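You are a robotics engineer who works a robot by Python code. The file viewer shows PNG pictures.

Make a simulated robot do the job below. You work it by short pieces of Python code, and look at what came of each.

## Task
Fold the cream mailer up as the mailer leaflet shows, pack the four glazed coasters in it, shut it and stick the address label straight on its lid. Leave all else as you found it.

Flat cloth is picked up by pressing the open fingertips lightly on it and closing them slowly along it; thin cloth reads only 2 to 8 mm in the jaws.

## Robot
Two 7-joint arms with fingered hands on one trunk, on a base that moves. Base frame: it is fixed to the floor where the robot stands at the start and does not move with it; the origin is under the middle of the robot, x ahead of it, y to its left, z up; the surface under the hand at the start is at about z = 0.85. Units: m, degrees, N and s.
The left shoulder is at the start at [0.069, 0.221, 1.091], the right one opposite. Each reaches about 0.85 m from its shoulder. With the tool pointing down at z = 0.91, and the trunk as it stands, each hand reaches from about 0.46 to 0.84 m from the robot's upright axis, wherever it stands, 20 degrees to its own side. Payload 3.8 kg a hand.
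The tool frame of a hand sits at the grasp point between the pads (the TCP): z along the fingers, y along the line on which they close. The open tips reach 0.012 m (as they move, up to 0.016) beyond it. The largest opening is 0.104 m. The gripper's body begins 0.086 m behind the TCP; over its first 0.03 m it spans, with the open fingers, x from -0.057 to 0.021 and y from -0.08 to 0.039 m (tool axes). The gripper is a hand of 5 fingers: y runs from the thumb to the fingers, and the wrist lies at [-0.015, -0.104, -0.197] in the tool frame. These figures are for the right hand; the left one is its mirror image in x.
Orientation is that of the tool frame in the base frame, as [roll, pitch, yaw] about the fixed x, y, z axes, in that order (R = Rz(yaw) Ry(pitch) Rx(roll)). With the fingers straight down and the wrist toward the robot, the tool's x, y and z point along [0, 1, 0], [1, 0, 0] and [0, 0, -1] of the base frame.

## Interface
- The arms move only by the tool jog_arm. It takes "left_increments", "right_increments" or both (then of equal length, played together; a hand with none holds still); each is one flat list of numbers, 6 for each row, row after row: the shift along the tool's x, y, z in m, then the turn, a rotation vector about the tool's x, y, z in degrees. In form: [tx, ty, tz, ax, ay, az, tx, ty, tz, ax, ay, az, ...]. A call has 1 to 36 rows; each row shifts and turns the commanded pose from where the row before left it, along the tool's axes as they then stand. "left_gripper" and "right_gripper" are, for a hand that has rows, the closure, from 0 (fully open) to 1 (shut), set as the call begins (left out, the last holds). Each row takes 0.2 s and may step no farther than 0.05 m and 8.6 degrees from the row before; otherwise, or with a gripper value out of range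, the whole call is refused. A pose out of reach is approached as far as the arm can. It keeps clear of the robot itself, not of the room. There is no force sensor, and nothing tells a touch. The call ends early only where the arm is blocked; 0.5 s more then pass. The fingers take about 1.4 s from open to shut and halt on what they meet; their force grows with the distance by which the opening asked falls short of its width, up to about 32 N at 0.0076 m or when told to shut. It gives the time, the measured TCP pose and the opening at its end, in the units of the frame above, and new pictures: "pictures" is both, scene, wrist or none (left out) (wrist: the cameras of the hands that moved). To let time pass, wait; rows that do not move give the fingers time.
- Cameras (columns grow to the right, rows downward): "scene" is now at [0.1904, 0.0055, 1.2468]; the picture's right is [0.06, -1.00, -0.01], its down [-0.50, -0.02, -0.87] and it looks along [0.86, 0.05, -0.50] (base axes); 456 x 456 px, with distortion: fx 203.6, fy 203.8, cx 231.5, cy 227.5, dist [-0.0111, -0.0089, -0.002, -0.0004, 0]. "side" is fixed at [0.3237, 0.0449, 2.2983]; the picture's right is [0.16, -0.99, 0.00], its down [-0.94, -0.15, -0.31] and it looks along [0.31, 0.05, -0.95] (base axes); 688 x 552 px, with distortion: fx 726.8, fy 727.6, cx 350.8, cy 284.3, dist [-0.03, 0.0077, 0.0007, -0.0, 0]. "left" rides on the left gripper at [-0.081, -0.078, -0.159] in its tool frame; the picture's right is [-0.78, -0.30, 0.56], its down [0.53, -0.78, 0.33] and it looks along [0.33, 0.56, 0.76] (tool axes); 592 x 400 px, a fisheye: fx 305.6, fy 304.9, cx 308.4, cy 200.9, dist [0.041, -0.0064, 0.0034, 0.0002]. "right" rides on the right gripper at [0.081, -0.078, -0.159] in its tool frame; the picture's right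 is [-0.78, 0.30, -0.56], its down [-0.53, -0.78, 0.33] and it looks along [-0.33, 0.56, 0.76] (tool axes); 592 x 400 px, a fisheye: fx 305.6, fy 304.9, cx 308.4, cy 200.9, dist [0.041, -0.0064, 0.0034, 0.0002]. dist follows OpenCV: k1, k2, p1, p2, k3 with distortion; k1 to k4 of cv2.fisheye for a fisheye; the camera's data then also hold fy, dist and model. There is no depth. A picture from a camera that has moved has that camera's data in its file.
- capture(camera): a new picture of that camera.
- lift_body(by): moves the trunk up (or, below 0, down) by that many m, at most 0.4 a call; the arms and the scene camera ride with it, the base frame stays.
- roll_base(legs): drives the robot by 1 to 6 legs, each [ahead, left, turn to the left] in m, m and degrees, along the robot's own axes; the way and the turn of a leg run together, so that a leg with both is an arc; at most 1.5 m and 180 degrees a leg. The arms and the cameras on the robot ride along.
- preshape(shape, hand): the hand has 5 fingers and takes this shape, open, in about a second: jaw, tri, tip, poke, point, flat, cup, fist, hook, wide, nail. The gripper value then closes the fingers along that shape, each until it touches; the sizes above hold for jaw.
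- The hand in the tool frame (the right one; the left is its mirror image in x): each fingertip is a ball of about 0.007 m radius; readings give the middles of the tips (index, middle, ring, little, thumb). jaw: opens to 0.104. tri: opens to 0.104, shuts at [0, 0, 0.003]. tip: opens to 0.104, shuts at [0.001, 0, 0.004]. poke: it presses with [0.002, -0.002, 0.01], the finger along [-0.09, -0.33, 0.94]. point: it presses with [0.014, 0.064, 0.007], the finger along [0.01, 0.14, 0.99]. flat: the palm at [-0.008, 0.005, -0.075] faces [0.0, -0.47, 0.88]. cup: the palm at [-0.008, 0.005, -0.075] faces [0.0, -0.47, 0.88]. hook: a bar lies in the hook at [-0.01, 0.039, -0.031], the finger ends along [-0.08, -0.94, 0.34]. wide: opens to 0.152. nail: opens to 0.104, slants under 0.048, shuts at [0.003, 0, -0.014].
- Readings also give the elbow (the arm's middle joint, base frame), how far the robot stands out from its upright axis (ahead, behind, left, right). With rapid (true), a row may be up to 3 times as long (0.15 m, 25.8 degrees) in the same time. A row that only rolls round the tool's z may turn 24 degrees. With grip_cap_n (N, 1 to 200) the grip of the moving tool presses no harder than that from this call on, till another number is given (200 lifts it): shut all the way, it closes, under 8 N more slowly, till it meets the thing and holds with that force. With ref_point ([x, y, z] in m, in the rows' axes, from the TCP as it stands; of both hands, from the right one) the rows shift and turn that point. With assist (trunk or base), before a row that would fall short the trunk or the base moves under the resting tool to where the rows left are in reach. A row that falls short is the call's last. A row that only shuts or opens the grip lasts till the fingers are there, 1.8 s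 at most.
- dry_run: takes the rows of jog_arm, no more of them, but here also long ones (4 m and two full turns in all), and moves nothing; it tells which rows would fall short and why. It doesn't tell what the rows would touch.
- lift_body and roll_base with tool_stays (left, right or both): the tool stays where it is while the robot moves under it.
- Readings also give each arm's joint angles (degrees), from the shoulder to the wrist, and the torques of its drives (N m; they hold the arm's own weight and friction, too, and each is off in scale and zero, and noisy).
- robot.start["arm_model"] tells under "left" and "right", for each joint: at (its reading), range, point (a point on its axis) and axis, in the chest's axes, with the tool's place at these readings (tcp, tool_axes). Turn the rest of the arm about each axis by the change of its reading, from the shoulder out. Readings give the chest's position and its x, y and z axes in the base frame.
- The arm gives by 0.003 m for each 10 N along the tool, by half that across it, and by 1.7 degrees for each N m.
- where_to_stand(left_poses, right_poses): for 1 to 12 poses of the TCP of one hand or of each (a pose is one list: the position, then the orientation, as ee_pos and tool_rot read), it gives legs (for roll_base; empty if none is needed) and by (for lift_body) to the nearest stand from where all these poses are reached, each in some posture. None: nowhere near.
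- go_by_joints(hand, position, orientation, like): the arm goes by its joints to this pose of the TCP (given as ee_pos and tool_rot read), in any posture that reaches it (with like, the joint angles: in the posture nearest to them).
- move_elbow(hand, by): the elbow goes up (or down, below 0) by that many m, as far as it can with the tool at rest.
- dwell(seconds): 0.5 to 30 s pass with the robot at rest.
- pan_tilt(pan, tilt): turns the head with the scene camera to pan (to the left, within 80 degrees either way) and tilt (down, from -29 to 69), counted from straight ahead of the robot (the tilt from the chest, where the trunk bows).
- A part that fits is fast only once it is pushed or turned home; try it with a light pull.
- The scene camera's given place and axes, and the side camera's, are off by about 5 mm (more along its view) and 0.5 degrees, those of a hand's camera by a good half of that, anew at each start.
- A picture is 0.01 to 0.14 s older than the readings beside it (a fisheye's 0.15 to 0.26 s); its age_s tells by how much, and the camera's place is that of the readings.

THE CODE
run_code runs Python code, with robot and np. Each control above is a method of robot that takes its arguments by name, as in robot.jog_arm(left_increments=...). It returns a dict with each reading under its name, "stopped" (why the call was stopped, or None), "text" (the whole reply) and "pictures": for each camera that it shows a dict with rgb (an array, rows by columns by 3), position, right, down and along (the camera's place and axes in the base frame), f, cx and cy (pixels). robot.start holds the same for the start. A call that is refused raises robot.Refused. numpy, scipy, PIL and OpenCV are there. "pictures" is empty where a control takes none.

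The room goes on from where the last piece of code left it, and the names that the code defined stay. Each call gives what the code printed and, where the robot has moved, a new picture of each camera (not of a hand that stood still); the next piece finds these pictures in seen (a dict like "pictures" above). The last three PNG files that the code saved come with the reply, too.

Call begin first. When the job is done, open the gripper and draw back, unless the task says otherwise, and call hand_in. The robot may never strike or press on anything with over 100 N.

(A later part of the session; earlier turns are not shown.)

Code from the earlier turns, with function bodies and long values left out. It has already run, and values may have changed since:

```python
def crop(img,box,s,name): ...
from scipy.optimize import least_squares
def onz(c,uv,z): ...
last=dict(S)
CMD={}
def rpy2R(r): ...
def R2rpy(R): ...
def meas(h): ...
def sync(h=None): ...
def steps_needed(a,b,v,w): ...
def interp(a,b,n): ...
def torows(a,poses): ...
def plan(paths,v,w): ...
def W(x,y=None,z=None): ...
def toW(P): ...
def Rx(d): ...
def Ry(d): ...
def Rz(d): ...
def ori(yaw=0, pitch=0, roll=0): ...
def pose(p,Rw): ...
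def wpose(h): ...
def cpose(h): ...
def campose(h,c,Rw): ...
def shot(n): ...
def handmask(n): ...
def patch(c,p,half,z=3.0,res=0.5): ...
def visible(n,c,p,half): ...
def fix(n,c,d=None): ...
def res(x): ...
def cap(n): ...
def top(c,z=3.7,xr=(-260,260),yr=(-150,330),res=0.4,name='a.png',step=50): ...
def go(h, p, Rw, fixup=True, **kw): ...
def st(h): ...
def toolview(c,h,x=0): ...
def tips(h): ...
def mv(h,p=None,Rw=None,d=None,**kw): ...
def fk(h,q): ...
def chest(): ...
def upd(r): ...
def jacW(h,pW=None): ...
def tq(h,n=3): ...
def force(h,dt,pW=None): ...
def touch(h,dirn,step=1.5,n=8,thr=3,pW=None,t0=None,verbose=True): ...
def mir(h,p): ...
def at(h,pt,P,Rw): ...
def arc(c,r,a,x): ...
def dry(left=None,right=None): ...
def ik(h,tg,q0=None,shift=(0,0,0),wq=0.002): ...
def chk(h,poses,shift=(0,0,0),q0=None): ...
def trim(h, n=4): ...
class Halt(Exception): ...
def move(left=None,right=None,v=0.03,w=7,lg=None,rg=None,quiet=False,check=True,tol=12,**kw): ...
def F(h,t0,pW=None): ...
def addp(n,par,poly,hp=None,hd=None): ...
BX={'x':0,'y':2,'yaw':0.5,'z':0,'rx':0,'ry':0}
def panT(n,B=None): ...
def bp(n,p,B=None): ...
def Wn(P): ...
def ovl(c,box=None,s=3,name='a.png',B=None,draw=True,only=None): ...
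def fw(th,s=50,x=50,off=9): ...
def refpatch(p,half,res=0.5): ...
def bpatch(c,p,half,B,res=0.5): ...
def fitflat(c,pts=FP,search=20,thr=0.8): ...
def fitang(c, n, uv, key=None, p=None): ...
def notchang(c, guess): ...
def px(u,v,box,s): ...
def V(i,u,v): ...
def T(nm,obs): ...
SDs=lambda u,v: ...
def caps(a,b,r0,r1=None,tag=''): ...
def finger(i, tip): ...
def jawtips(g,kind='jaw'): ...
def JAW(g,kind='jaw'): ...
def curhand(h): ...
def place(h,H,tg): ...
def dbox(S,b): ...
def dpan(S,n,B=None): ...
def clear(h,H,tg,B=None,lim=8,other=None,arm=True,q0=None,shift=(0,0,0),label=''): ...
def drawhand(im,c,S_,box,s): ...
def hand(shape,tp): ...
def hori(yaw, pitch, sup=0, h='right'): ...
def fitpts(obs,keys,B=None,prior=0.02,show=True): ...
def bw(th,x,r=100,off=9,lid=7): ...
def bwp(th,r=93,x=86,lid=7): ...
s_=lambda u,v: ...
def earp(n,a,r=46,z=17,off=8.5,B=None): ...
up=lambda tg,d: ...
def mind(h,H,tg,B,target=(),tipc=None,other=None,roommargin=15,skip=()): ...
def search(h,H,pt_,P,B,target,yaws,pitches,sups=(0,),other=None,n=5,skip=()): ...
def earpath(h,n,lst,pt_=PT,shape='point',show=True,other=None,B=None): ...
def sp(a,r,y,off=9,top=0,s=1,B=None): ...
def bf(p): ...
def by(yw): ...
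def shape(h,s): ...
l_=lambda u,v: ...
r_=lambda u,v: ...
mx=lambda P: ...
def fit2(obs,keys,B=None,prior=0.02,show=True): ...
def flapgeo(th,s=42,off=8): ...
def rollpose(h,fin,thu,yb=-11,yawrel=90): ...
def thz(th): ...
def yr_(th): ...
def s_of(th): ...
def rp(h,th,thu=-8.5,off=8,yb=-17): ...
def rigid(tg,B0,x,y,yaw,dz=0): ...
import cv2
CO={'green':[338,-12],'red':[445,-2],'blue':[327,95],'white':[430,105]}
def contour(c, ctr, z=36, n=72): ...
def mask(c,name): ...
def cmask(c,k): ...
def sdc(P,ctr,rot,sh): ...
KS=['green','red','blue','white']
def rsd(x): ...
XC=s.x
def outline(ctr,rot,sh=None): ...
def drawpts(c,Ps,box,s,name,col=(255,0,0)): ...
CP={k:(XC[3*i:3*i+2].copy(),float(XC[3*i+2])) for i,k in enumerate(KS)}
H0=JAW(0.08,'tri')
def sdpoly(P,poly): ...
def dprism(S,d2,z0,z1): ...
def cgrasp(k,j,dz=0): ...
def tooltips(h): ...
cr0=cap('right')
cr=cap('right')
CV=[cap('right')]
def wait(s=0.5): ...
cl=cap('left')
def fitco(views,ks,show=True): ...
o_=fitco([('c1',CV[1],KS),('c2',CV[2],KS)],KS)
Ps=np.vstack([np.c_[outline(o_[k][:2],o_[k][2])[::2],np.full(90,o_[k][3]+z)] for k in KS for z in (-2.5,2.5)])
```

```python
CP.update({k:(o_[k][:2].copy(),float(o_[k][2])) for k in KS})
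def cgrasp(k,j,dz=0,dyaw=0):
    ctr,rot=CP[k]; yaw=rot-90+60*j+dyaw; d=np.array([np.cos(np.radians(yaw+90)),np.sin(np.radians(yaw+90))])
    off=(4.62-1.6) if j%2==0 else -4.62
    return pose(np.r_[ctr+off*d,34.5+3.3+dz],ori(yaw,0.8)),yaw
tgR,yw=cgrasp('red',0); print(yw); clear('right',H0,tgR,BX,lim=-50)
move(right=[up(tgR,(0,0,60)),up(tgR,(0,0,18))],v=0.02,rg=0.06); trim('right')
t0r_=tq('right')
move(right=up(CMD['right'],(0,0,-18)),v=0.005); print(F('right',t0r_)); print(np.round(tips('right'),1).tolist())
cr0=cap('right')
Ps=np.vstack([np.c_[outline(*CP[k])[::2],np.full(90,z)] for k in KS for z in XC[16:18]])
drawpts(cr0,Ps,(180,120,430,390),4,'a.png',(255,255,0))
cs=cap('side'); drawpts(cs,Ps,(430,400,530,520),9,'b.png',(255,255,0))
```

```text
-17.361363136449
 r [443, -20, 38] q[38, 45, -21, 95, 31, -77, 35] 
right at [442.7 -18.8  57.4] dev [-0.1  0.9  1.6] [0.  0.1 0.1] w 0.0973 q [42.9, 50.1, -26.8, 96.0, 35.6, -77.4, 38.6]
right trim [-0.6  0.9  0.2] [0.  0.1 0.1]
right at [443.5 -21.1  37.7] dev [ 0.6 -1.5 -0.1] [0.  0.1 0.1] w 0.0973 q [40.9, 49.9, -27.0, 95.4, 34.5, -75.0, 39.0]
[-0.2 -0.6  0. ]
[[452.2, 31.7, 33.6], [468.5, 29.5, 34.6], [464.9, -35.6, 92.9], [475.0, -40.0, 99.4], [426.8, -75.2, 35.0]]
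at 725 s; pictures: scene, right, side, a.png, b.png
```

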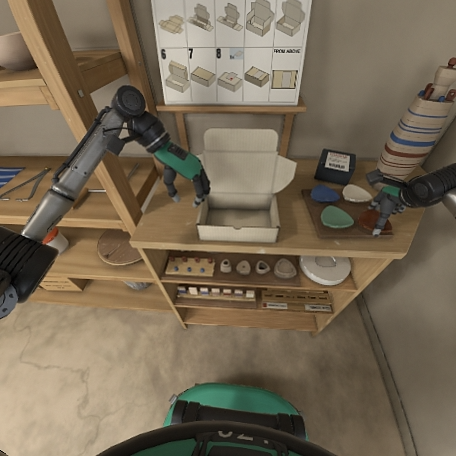

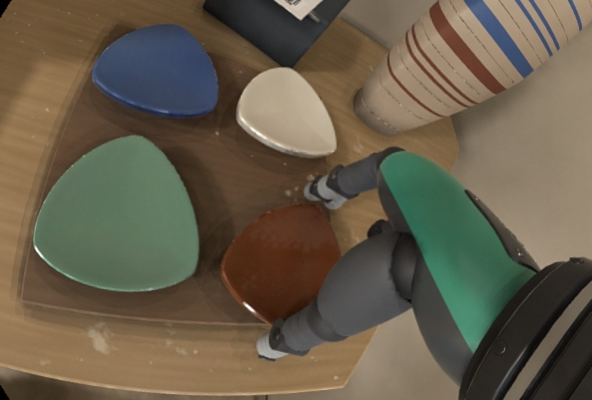

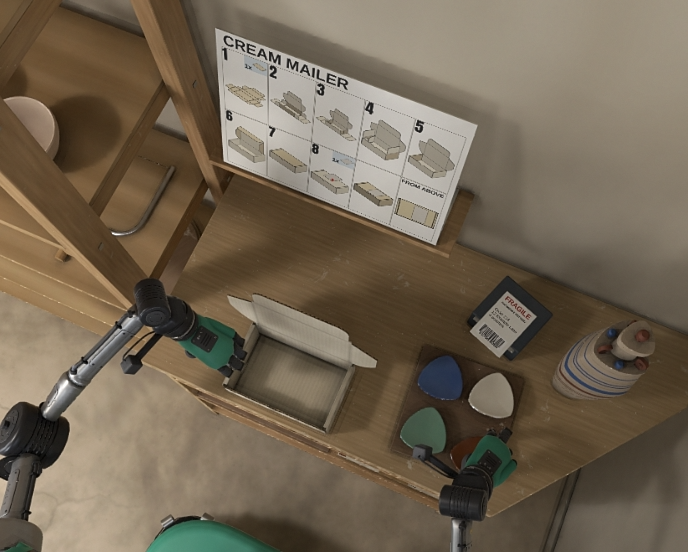

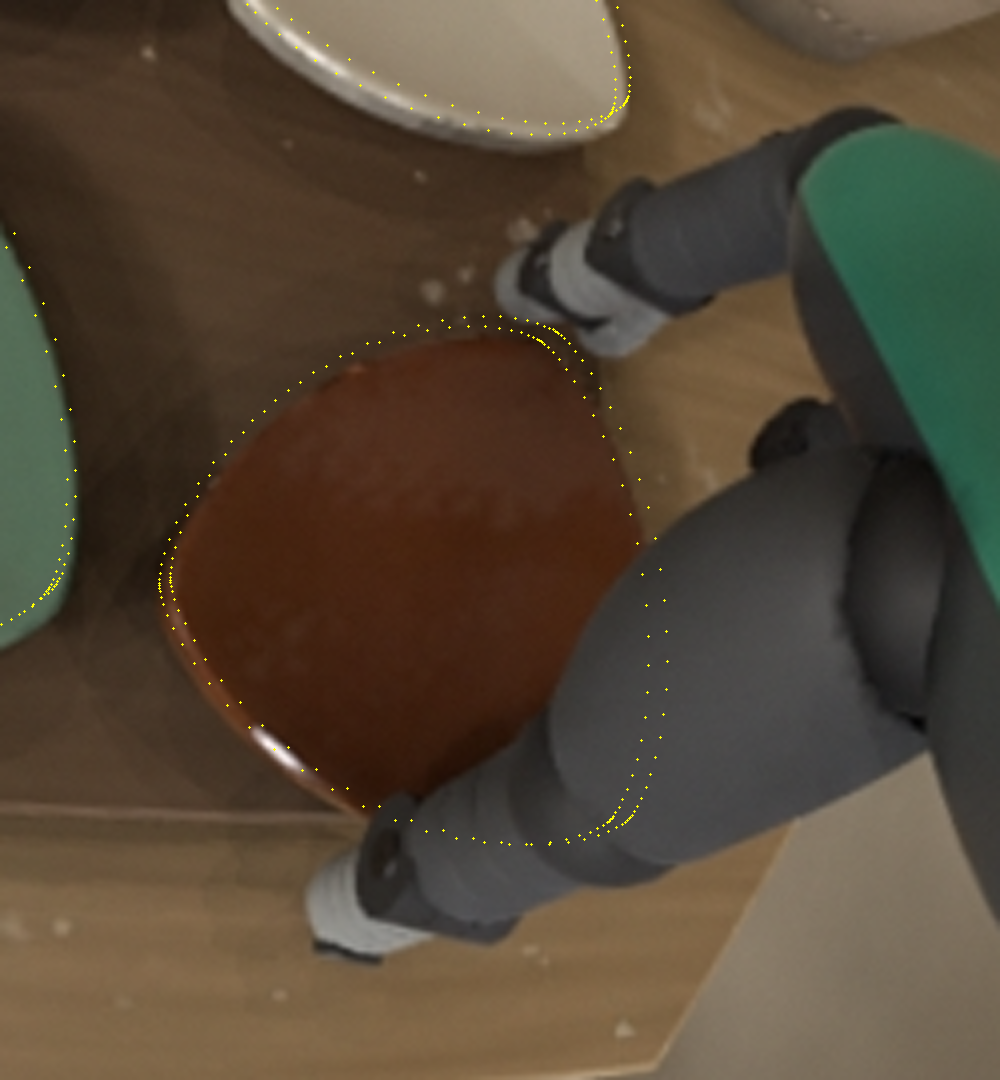

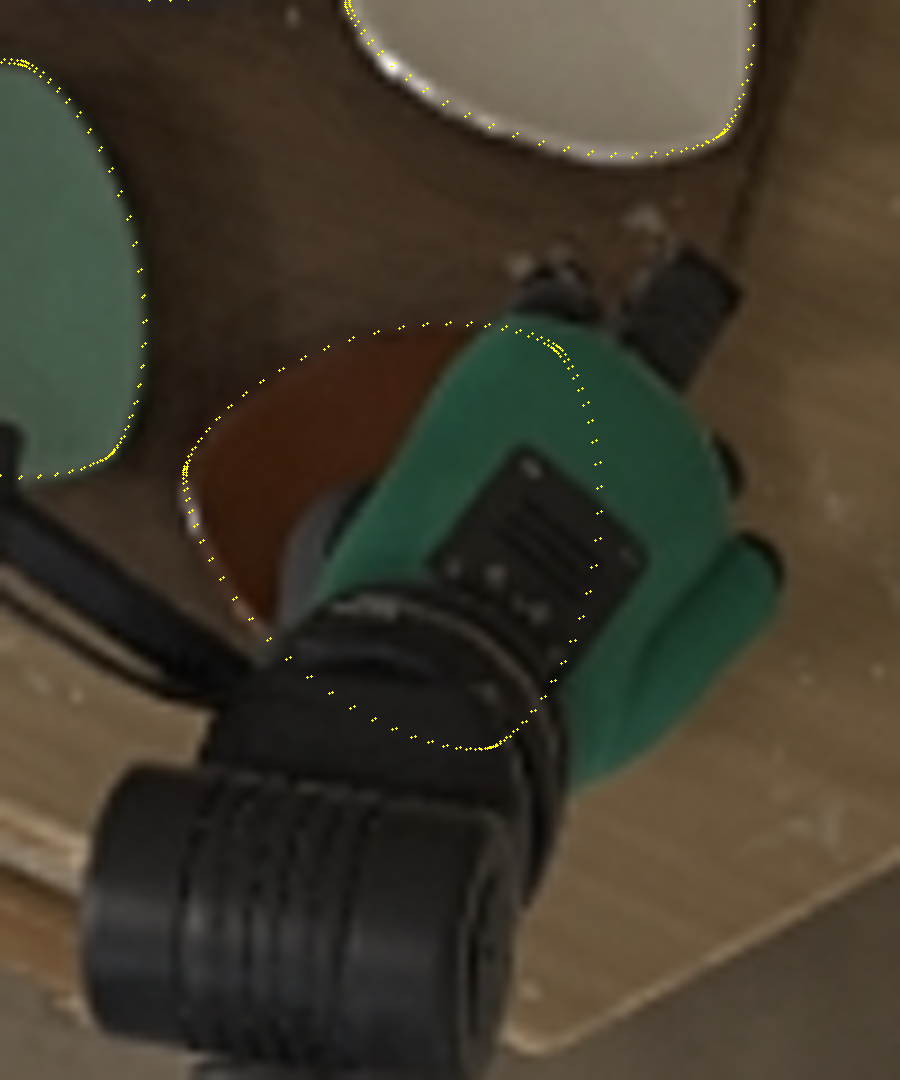

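```python
move(right=up(CMD['right'],(-0.3,-1.5,0)),v=0.003)
move(right=CMD['right'],rg=0.3,grip_cap_n=5); wait(1.5); st('right'); print(tooltips('right').tolist())
cr0=cap('right')
move(right=up(CMD['right'],(0,0,4)),v=0.001); wait(3); st('right'); print(tooltips('right').tolist())
cr=cap('right')
crop(cr0['rgb'],(200,150,400,370),5,'a.png'); crop(cr['rgb'],(200,150,400,370),5,'b.png')
```

```text
right at [442.3 -21.3  39.1] dev [-0.3 -0.1  1.3] [0.1 0.1 0.1] w 0.0973 q [40.7, 50.0, -27.0, 95.8, 34.4, -75.2, 39.3]
right at [442.2 -21.   39.4] dev [-0.4  0.2  1.6] [0.1 0.1 0.1] w 0.0891 q [40.7, 50.0, -27.0, 95.8, 34.4, -75.2, 39.3]
right at [442.2 -21.1  39.3] dev [-0.3  0.1  1.5] [0.1 0.1 0.1] w 0.0891 q [40.7, 50.0, -27.0, 95.9, 34.4, -75.1, 39.4]
[[8.5, 49.6, 6.0], [-9.1, 49.7, 3.5], [-25.3, -5.8, -64.9], [-36.2, -6.9, -68.6], [0.2, -47.9, 4.0]]
right at [443.2 -22.   40.7] dev [ 0.6 -0.8 -1.1] [0.  0.1 0.1] w 0.0891 q [40.9, 50.2, -26.8, 95.9, 34.8, -75.5, 39.1]
right at [443.3 -19.7  41. ] dev [ 0.8  1.4 -0.8] [0.  0.1 0.1] w 0.0886 q [41.0, 50.1, -26.8, 95.9, 34.7, -75.5, 39.1]
[[8.4, 50.4, 5.4], [-9.1, 49.7, 3.5], [-25.5, -4.6, -63.7], [-37.2, -6.4, -70.2], [0.2, -47.9, 4.0]]
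at 732 s; pictures: scene, right, side, a.png, b.png
```

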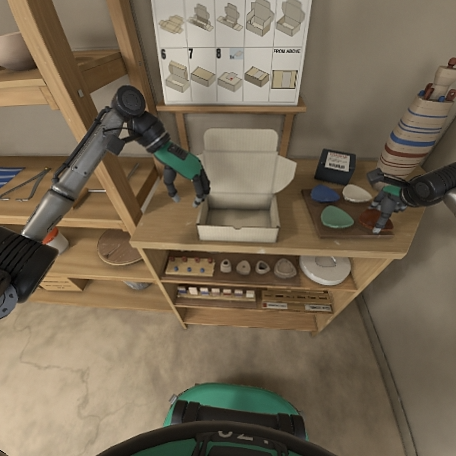

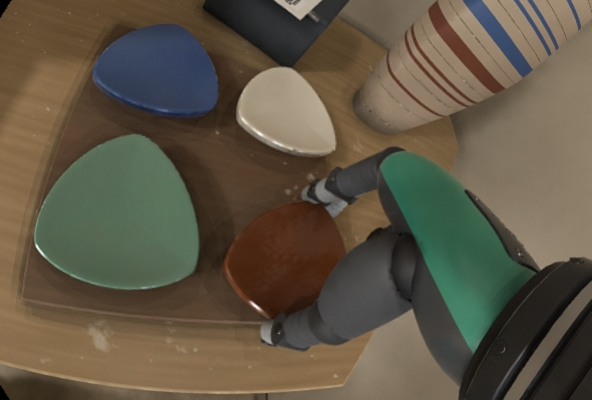

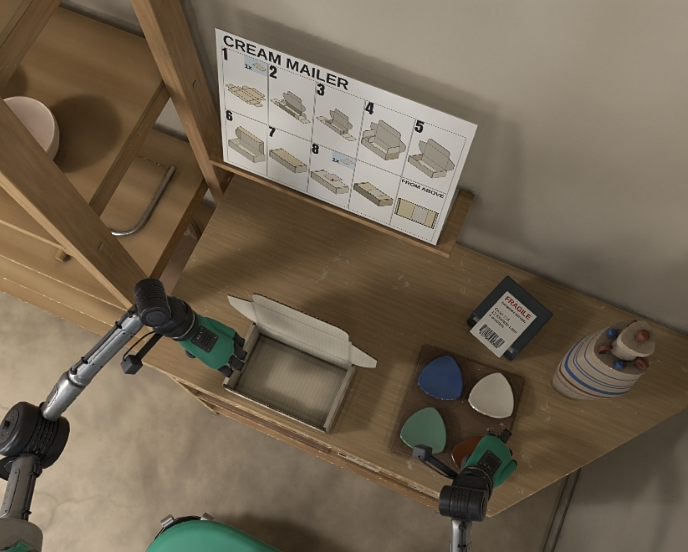

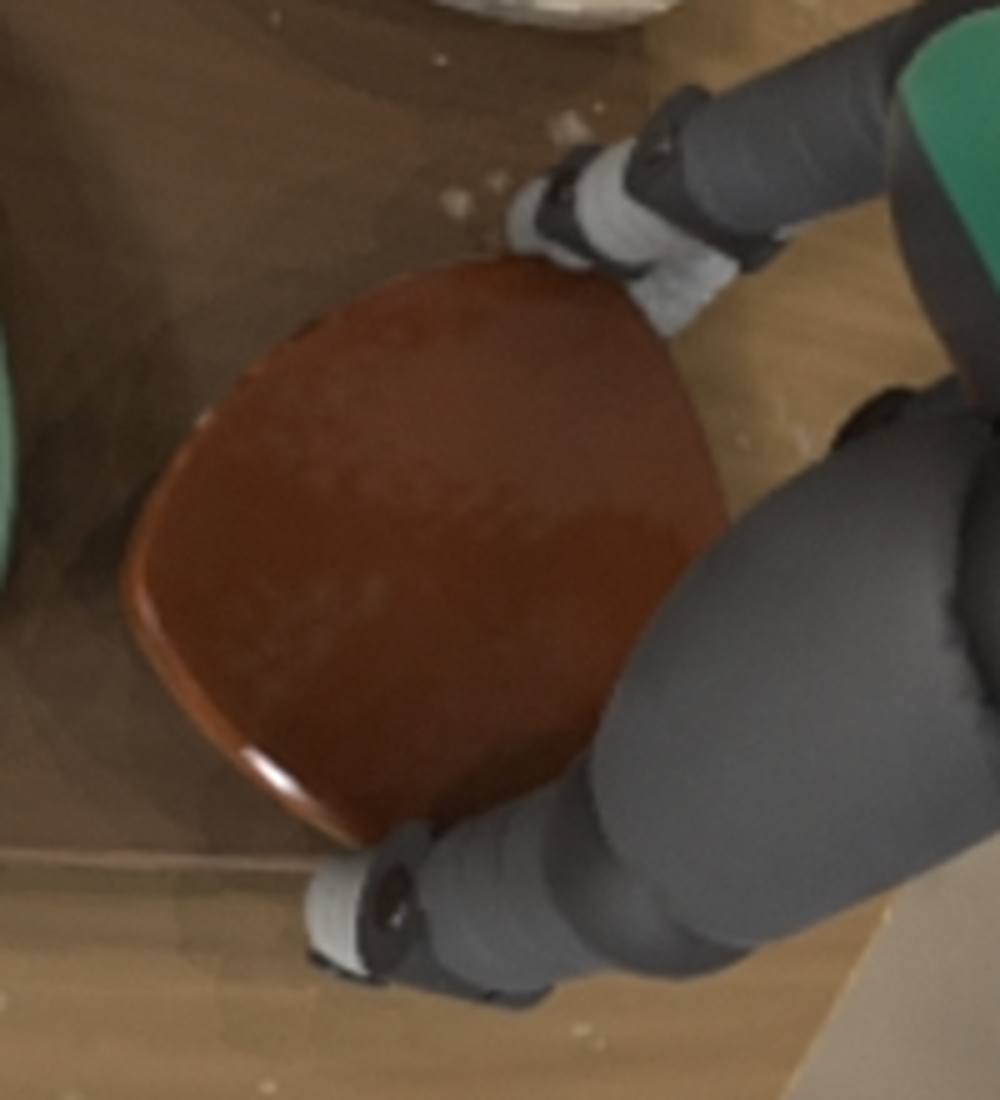

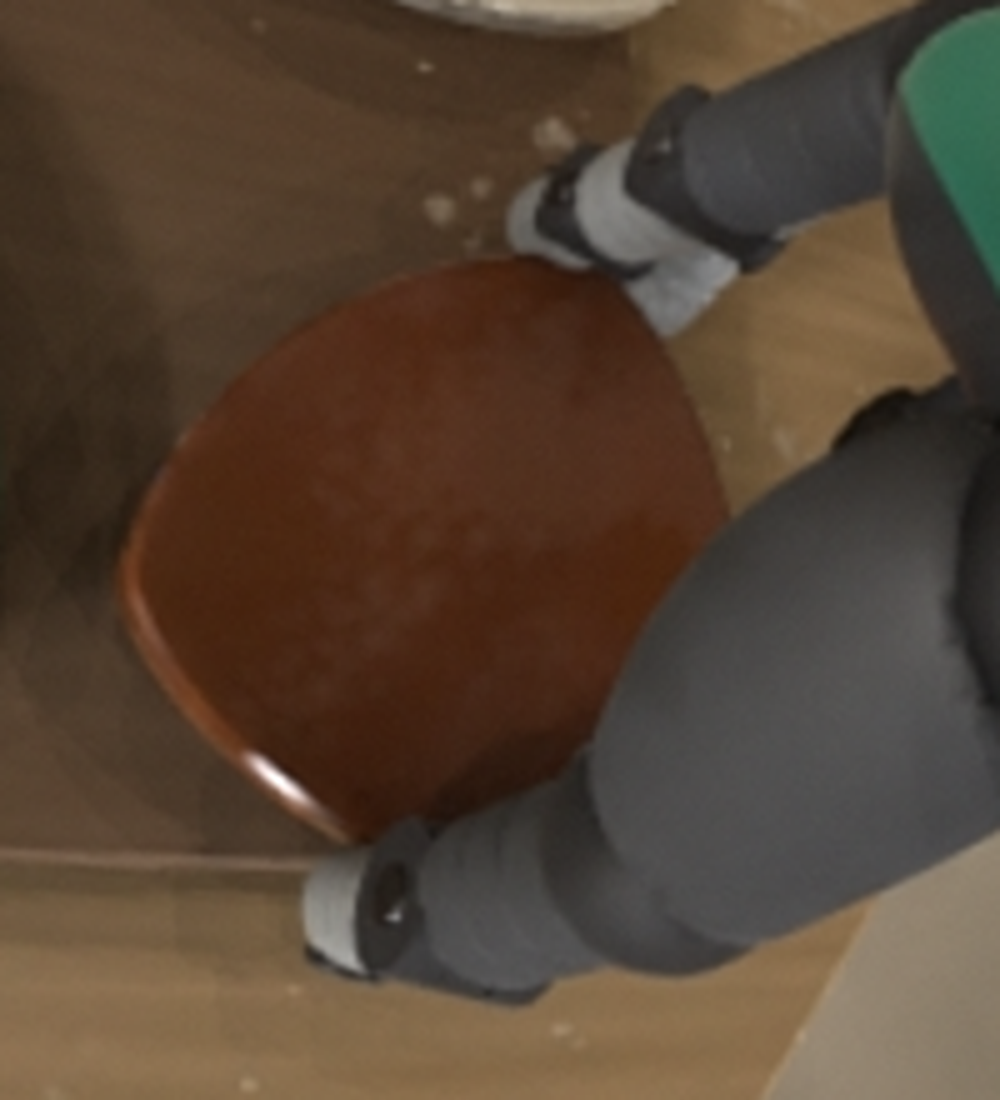

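```python
move(right=up(CMD['right'],(0,0,4)),v=0.002); wait(0.5); cr0=cap('right'); wait(10); st('right'); print(tooltips('right').tolist())
cr=cap('right')
def shift(c0,c1,box):
    a=cv2.cvtColor(c0['rgb'],cv2.COLOR_RGB2LAB)[box[1]:box[3],box[0]:box[2],1].astype(np.float32); b=cv2.cvtColor(c1['rgb'],cv2.COLOR_RGB2LAB)[box[1]:box[3],box[0]:box[2],1].astype(np.float32)
    return cv2.phaseCorrelate(a,b)[0]
for c in (cr0,cr):
    l,a_,b_=mask(c,''); m=(a_>10.5)[150*4:370*4,200*4:400*4]; yy,xx=np.nonzero(m); print(m.sum(),xx.mean()/4,yy.mean()/4)
crop(cr0['rgb'],(200,150,400,370),5,'a.png'); crop(cr['rgb'],(200,150,400,370),5,'b.png')
```

```text
right at [442.6 -20.2  44.9] dev [ 0.1  0.9 -0.9] [0.  0.1 0.1] w 0.0868 q [41.3, 50.1, -26.7, 95.9, 34.9, -75.9, 38.9]
right at [442.7 -20.2  44.8] dev [ 0.2  1.  -1. ] [0.  0.1 0.1] w 0.0862 q [41.3, 50.1, -26.7, 95.9, 34.9, -75.9, 38.9]
[[7.5, 50.1, 4.6], [-9.5, 48.2, 4.0], [-25.5, -4.6, -63.7], [-37.2, -6.4, -70.2], [-0.0, -47.8, 3.2]]
151659 84.27787668387633 106.95348940715685
152301 84.80191036171792 106.64278796593588
at 743 s; pictures: scene, side, a.png, b.png
```

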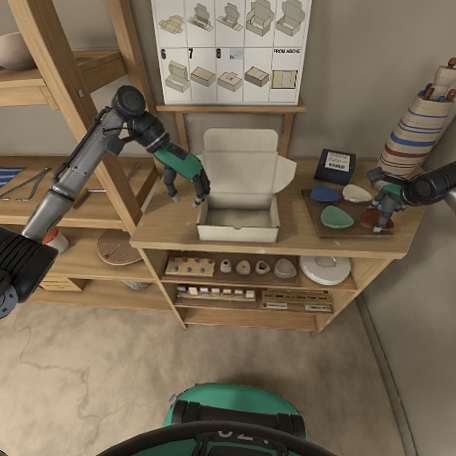

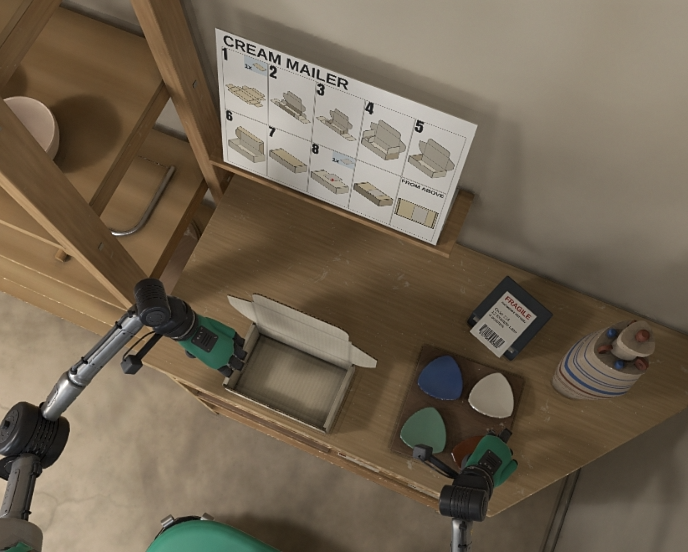

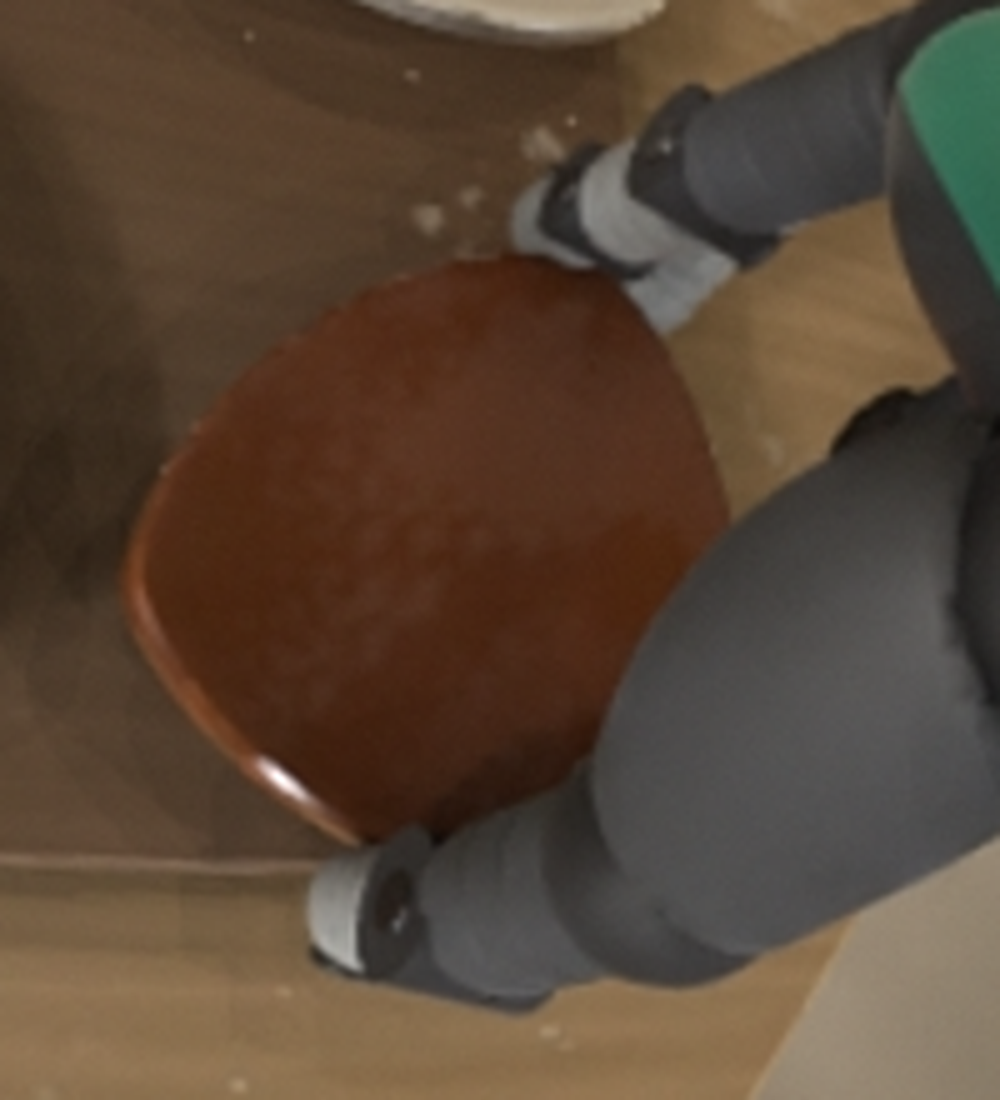

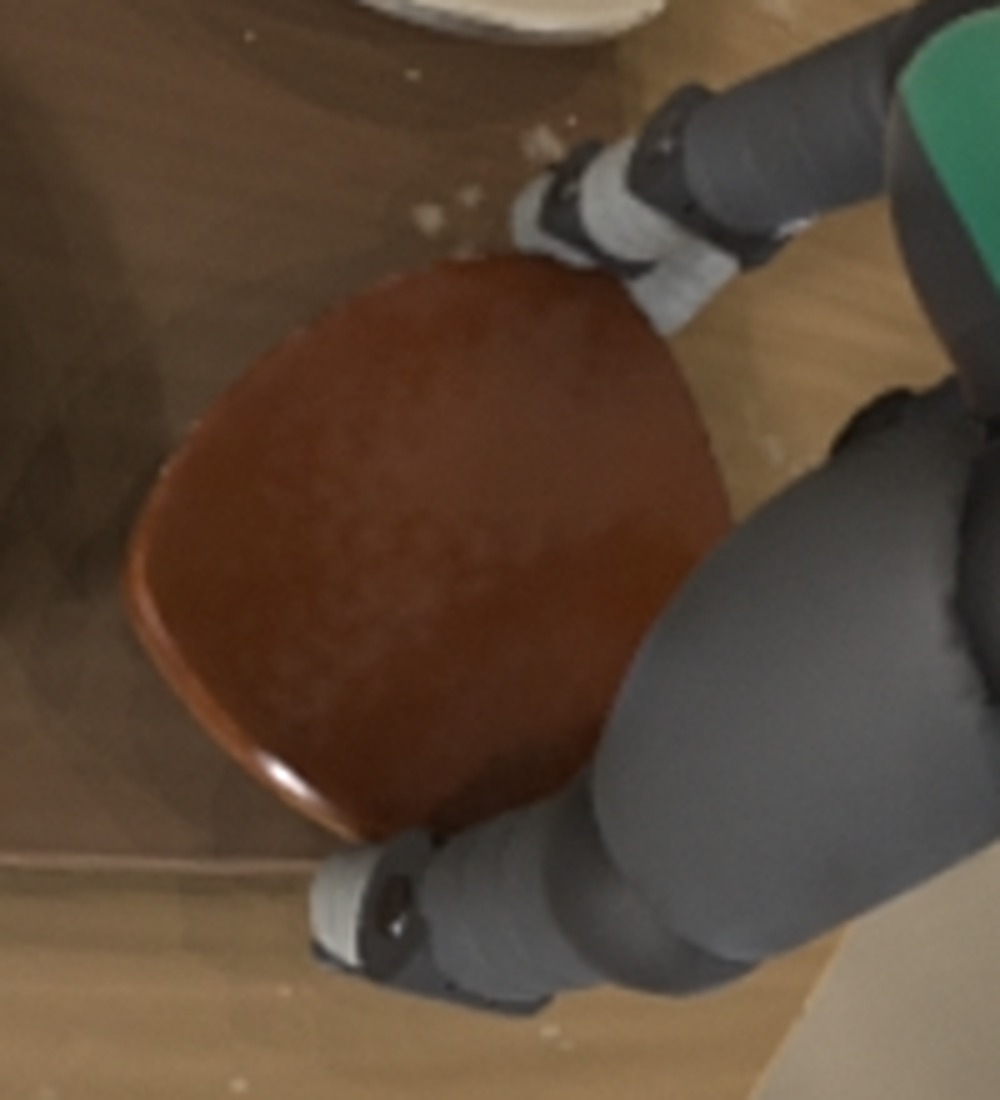

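```python
move(left=up(CMD['left'],(-35,-10,0)),v=0.015)
OL=place('left',curhand('left'),CMD['left'])
Hc=curhand('right')
def placepose(z,yb=-2,yw=68,xb=0):
    P=bf((xb,yb,0)); P[2]=z; return pose(P,ori(by(yw),0.8))
way=[pose((440,-22,62),ori(-17.4,0.8)),pose((350,-35,66),ori(25,0.8)),pose((265,-45,92),ori(62,0.8)),up(placepose(95),(100,-8,0)),up(placepose(95),(0,-3,0))]
for w_ in way+[placepose(60),placepose(16)]: clear('right',Hc,w_,BX,other=OL,lim=16)
move(right=way[:3],v=0.012,w=4)
move(right=way[3:],v=0.012,w=4); trim('right'); print(tooltips('right').tolist())
cs=cap('side'); cl=cap('left'); cr=cap('right')
ovl(cs,(210,295,390,465),6,'a.png'); ovl(cl,(130,0,430,300),4,'b.png'); ovl(cr,(130,50,430,350),4,'c.png')
```

```text
left at [-111.6  -89.9  122.2] dev [-0.9  2.2 -0.9] [ 0.1 -0.5 -0.5] w 0.0326 q [60.2, 37.0, -30.8, 86.5, 83.7, -103.3, -56.6]
 r [440, -22, 62] q[43, 50, -27, 97, 35, -78, 39] COAST/i 12
 r [350, -35, 66] q[44, 48, -26, 97, 59, -72, -1] COAST/i 16
 r [265, -45, 92] q[53, 34, -27, 88, 72, -86, -35] 
 r [153, -47, 95] q[58, 22, -35, 84, 68, -86, -33] 
 r [53, -42, 95] q[63, 10, -41, 77, 61, -82, -27] 
 r [53, -39, 60] q[60, 10, -42, 75, 60, -78, -30] lid/palm 15
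 r [53, -39, 16] q[57, 10, -43, 72, 59, -74, -33] TABLE/i 3; floor/i 1; lid/palm 15
right at [264.5 -43.2  90.5] dev [-0.5  1.8 -1.5] [-0.2 -0.4 -0.1] w 0.0887 q [56.2, 39.0, -33.7, 87.7, 76.8, -81.3, -33.5]
right at [ 51.  -39.2  93.5] dev [-2.1  2.8 -1.5] [-0.3 -0.3 -0.1] w 0.0859 q [66.9, 13.2, -47.3, 75.9, 66.8, -77.8, -25.6]
right trim [ 0.9  1.7 -0.3] [-0.3 -0.2 -0.1]
[[8.7, 50.5, 4.9], [-9.5, 48.2, 4.0], [-25.5, -4.6, -63.7], [-37.2, -6.4, -70.2], [-0.0, -48.6, 4.1]]
at 757 s; pictures: scene, right, left, side, a.png, b.png, c.png
```

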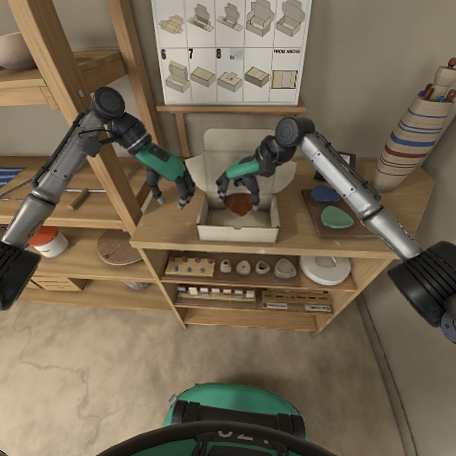

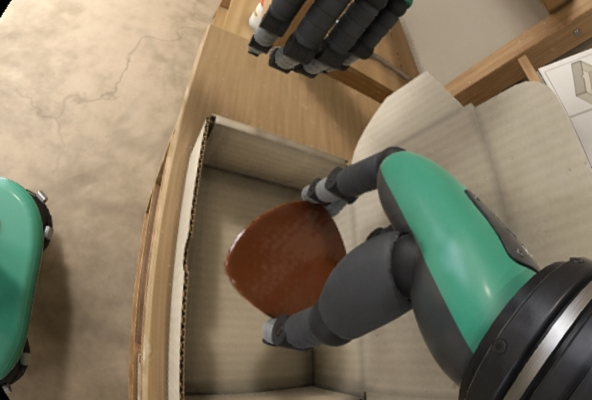

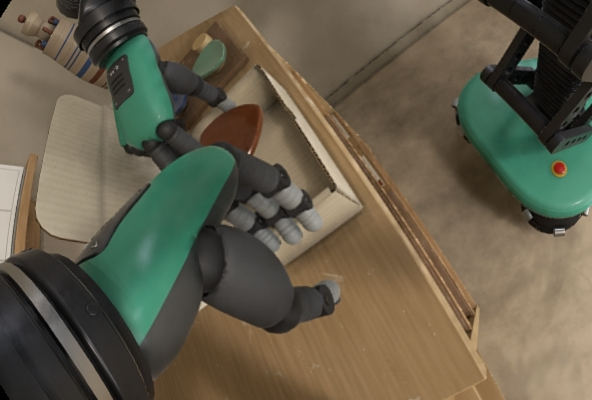

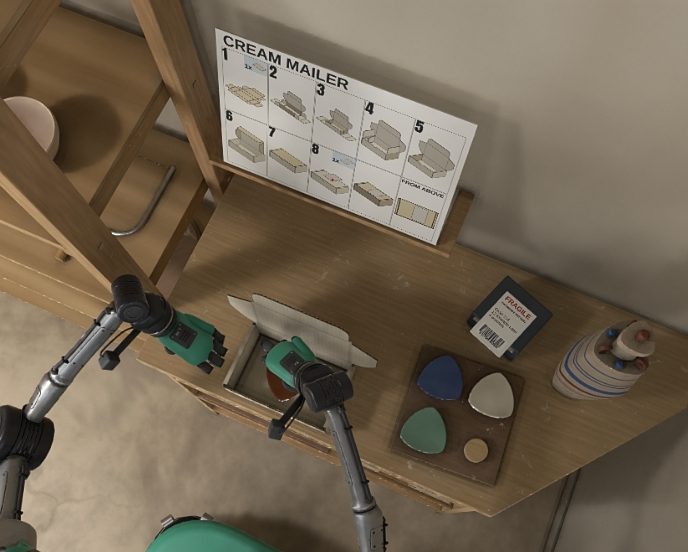

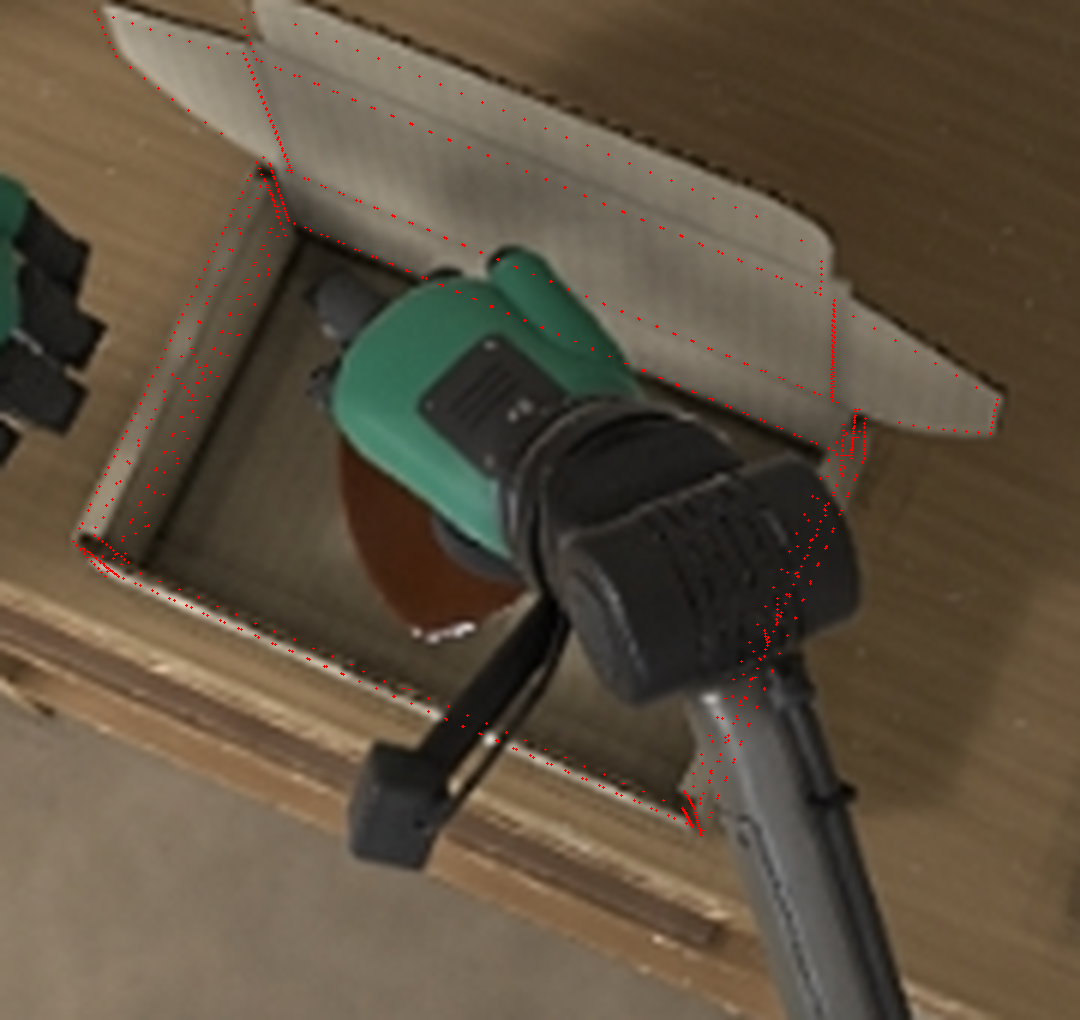

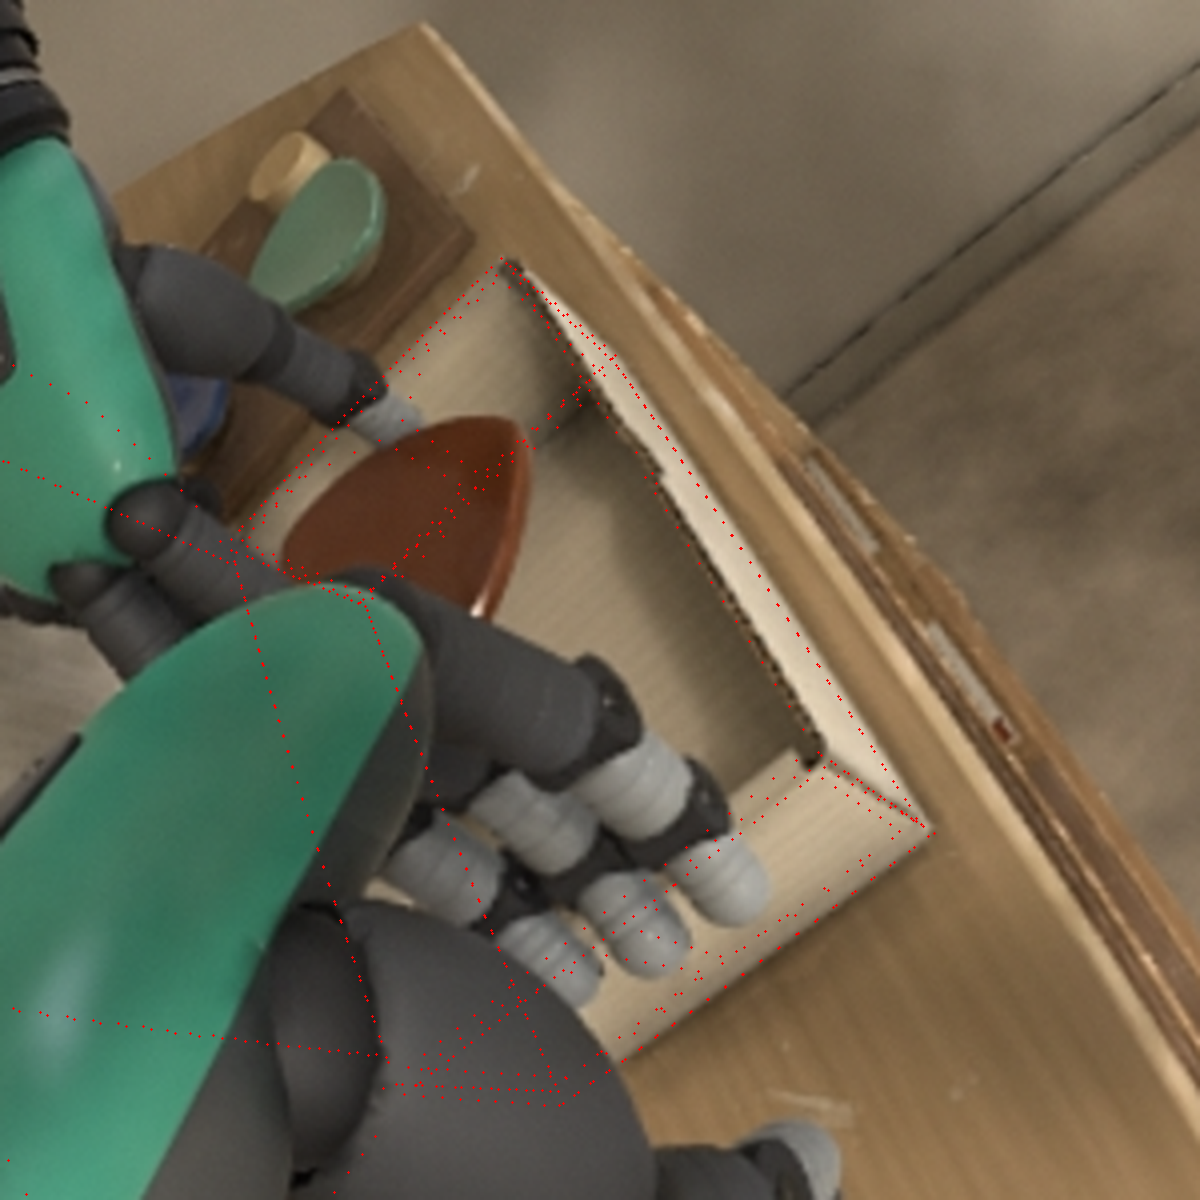

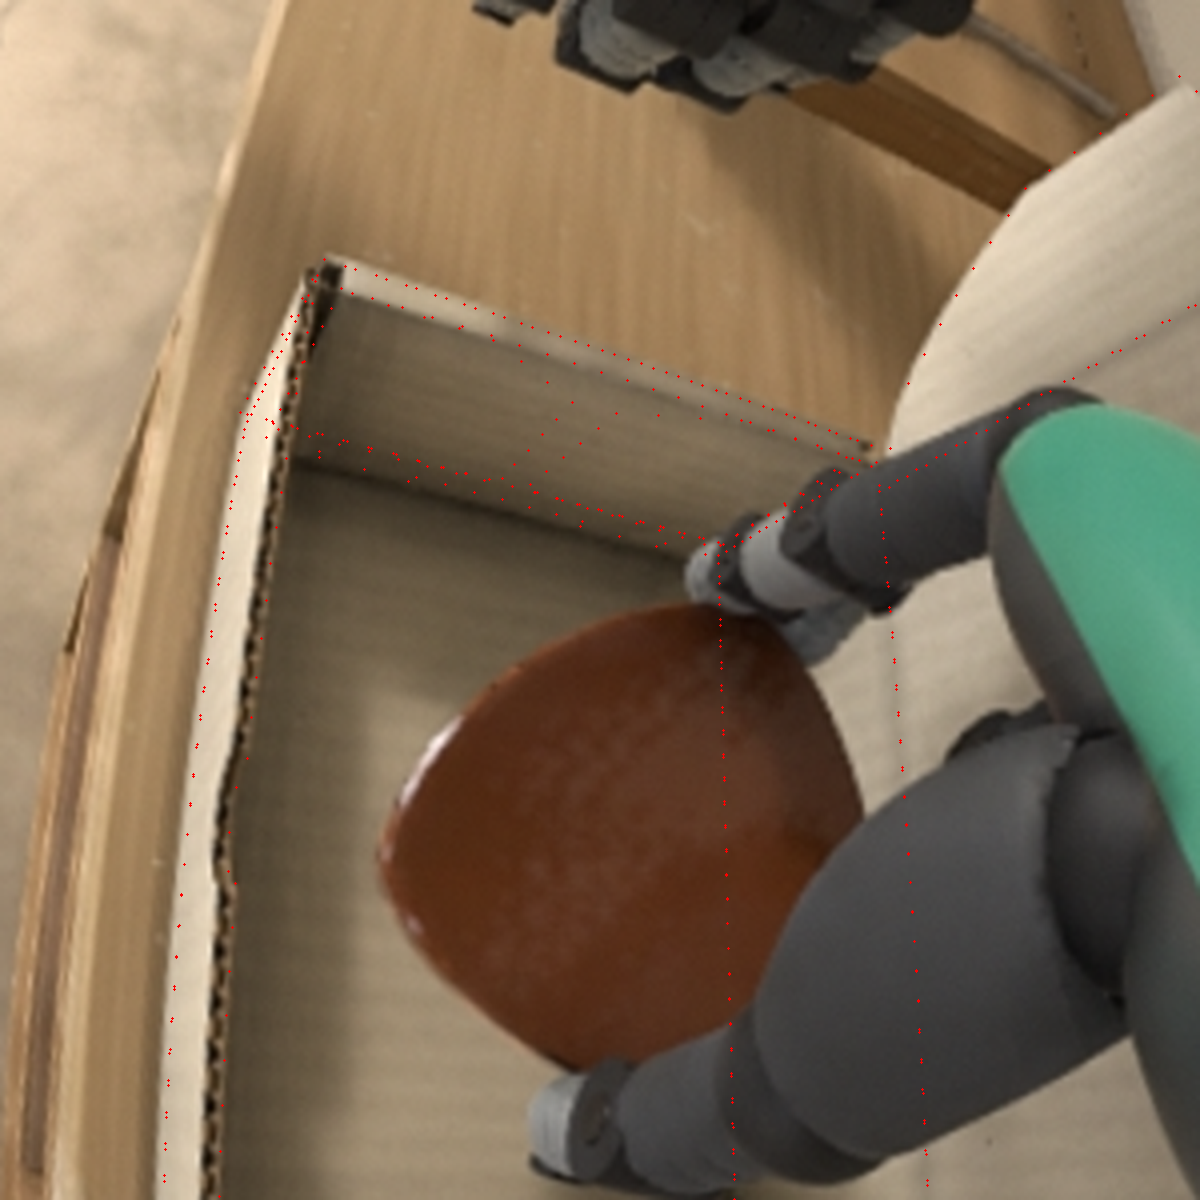

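```python
BX.update(x=54.5,y=-37.5,yaw=2.0)
PP=lambda z: placepose(z,yb=4,yw=75,xb=-2)
for z in (60,17): clear('right',Hc,PP(z),BX,other=OL,lim=16)
move(right=[PP(70),PP(22)],v=0.007); trim('right')
t0r_=tq('right')
for i in range(6):
    move(right=up(CMD['right'],(0,0,-1.5)),v=0.002,quiet=True); f=F('right',t0r_); print(np.round(toW(meas('right')[0]),1),np.round(toW(CMD['right'][0]),1),f,last['right']['opening'] if 'opening' in last['right'] else '')
    if f[2]>1.2: break
print(np.round(tips('right'),1).tolist())
cr=cap('right'); ovl(cr,(130,80,430,380),4,'c.png',draw=False)
```

```text
r [52, -34, 60] q[66, 11, -48, 69, 70, -76, -38] lid/palm 10
 r [52, -34, 17] q[63, 11, -49, 66, 69, -72, -41] TABLE/i 4; floor/i 2; lid/palm 9
right at [ 53.3 -33.3  21.5] dev [ 1.   0.3 -0.5] [ 0.2 -0.  -0.2] w 0.0869 q [62.8, 11.1, -48.4, 67.0, 68.9, -73.0, -40.4]
right trim [ 0.6  0.3 -0.6] [ 0.2 -0.  -0.2]
Traceback (most recent call last):
  File "code135", line 7, in <module>
    move(right=up(CMD['right'],(0,0,-1.5)),v=0.002,quiet=True); f=F('right',t0r_); print(np.round(toW(meas('right')[0]),1),np.round(toW(CMD['right'][0]),1),f,last['right']['opening'] if 'opening' in last['right'] else '')
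                                                                                                                                                                                                       ~~~~^^^^^^^^^
KeyError: 'right'
at 765 s; pictures: scene, right, side
```

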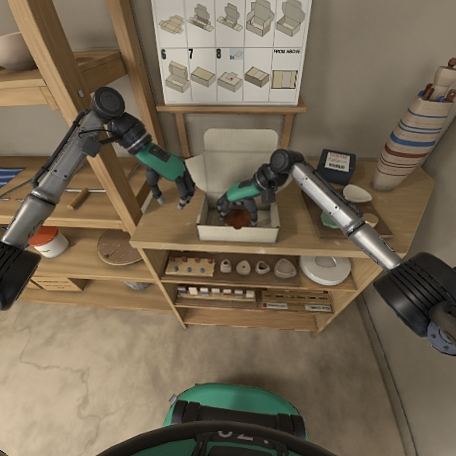

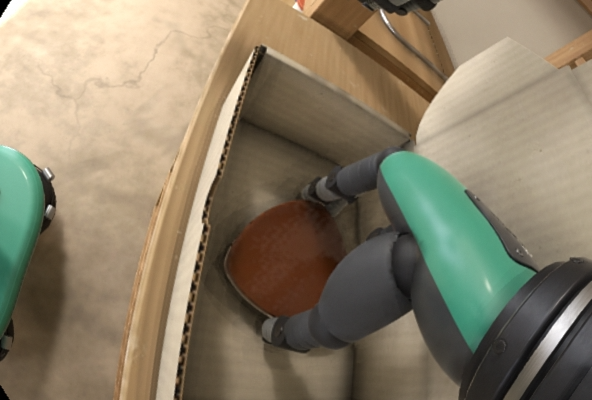

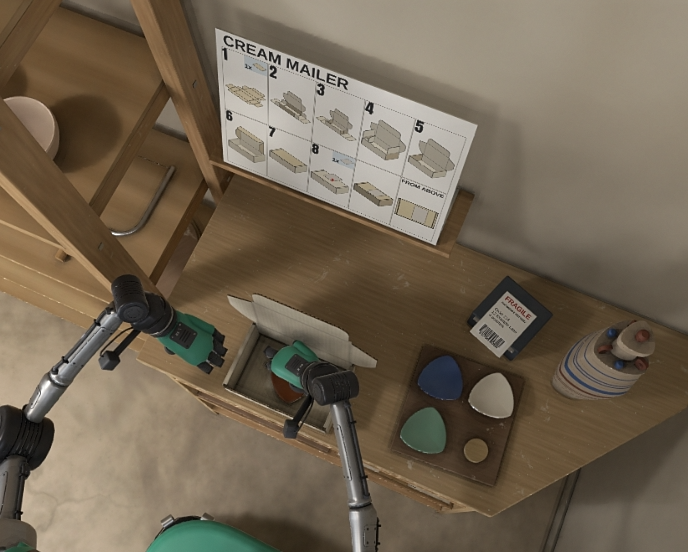

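```python
def down(h,t0,n=6,step=1.5,thr=1.2):
    for i in range(n):
        move(**{h:up(CMD[h],(0,0,-step))},v=0.002,quiet=True); f=F(h,t0); print(np.round(toW(meas(h)[0]),1),np.round(toW(CMD[h][0]),1),f)
        if f[2]>thr: return True
    return False
down('right',t0r_,5)
print(np.round(tips('right'),1).tolist())
cr=cap('right'); ovl(cr,(130,80,430,380),4,'c.png',draw=False)
```

```text
[ 52.9 -34.   19.3] [ 52.4 -33.6  19. ] [ 0.3 -0.3  0.2]
[ 51.5 -33.6  16.9] [ 52.4 -33.6  17.5] [ 0.7 -0.4  0.8]
[ 52.6 -33.3  17.4] [ 52.4 -33.6  16. ] [ 0.6 -0.2  0.5]
[ 52.  -34.   14.7] [ 52.4 -33.6  14.5] [-0.4 -0.   0.9]
[ 51.8 -33.8  14.6] [ 52.4 -33.6  13. ] [ 1.  -1.3  4.3]
[[2.4, -31.8, 9.9], [7.3, -15.1, 11.3], [62.9, -10.4, 78.3], [67.4, 0.5, 84.8], [98.8, -45.2, 10.9]]
at 767 s; pictures: scene, right, side, c.png
```

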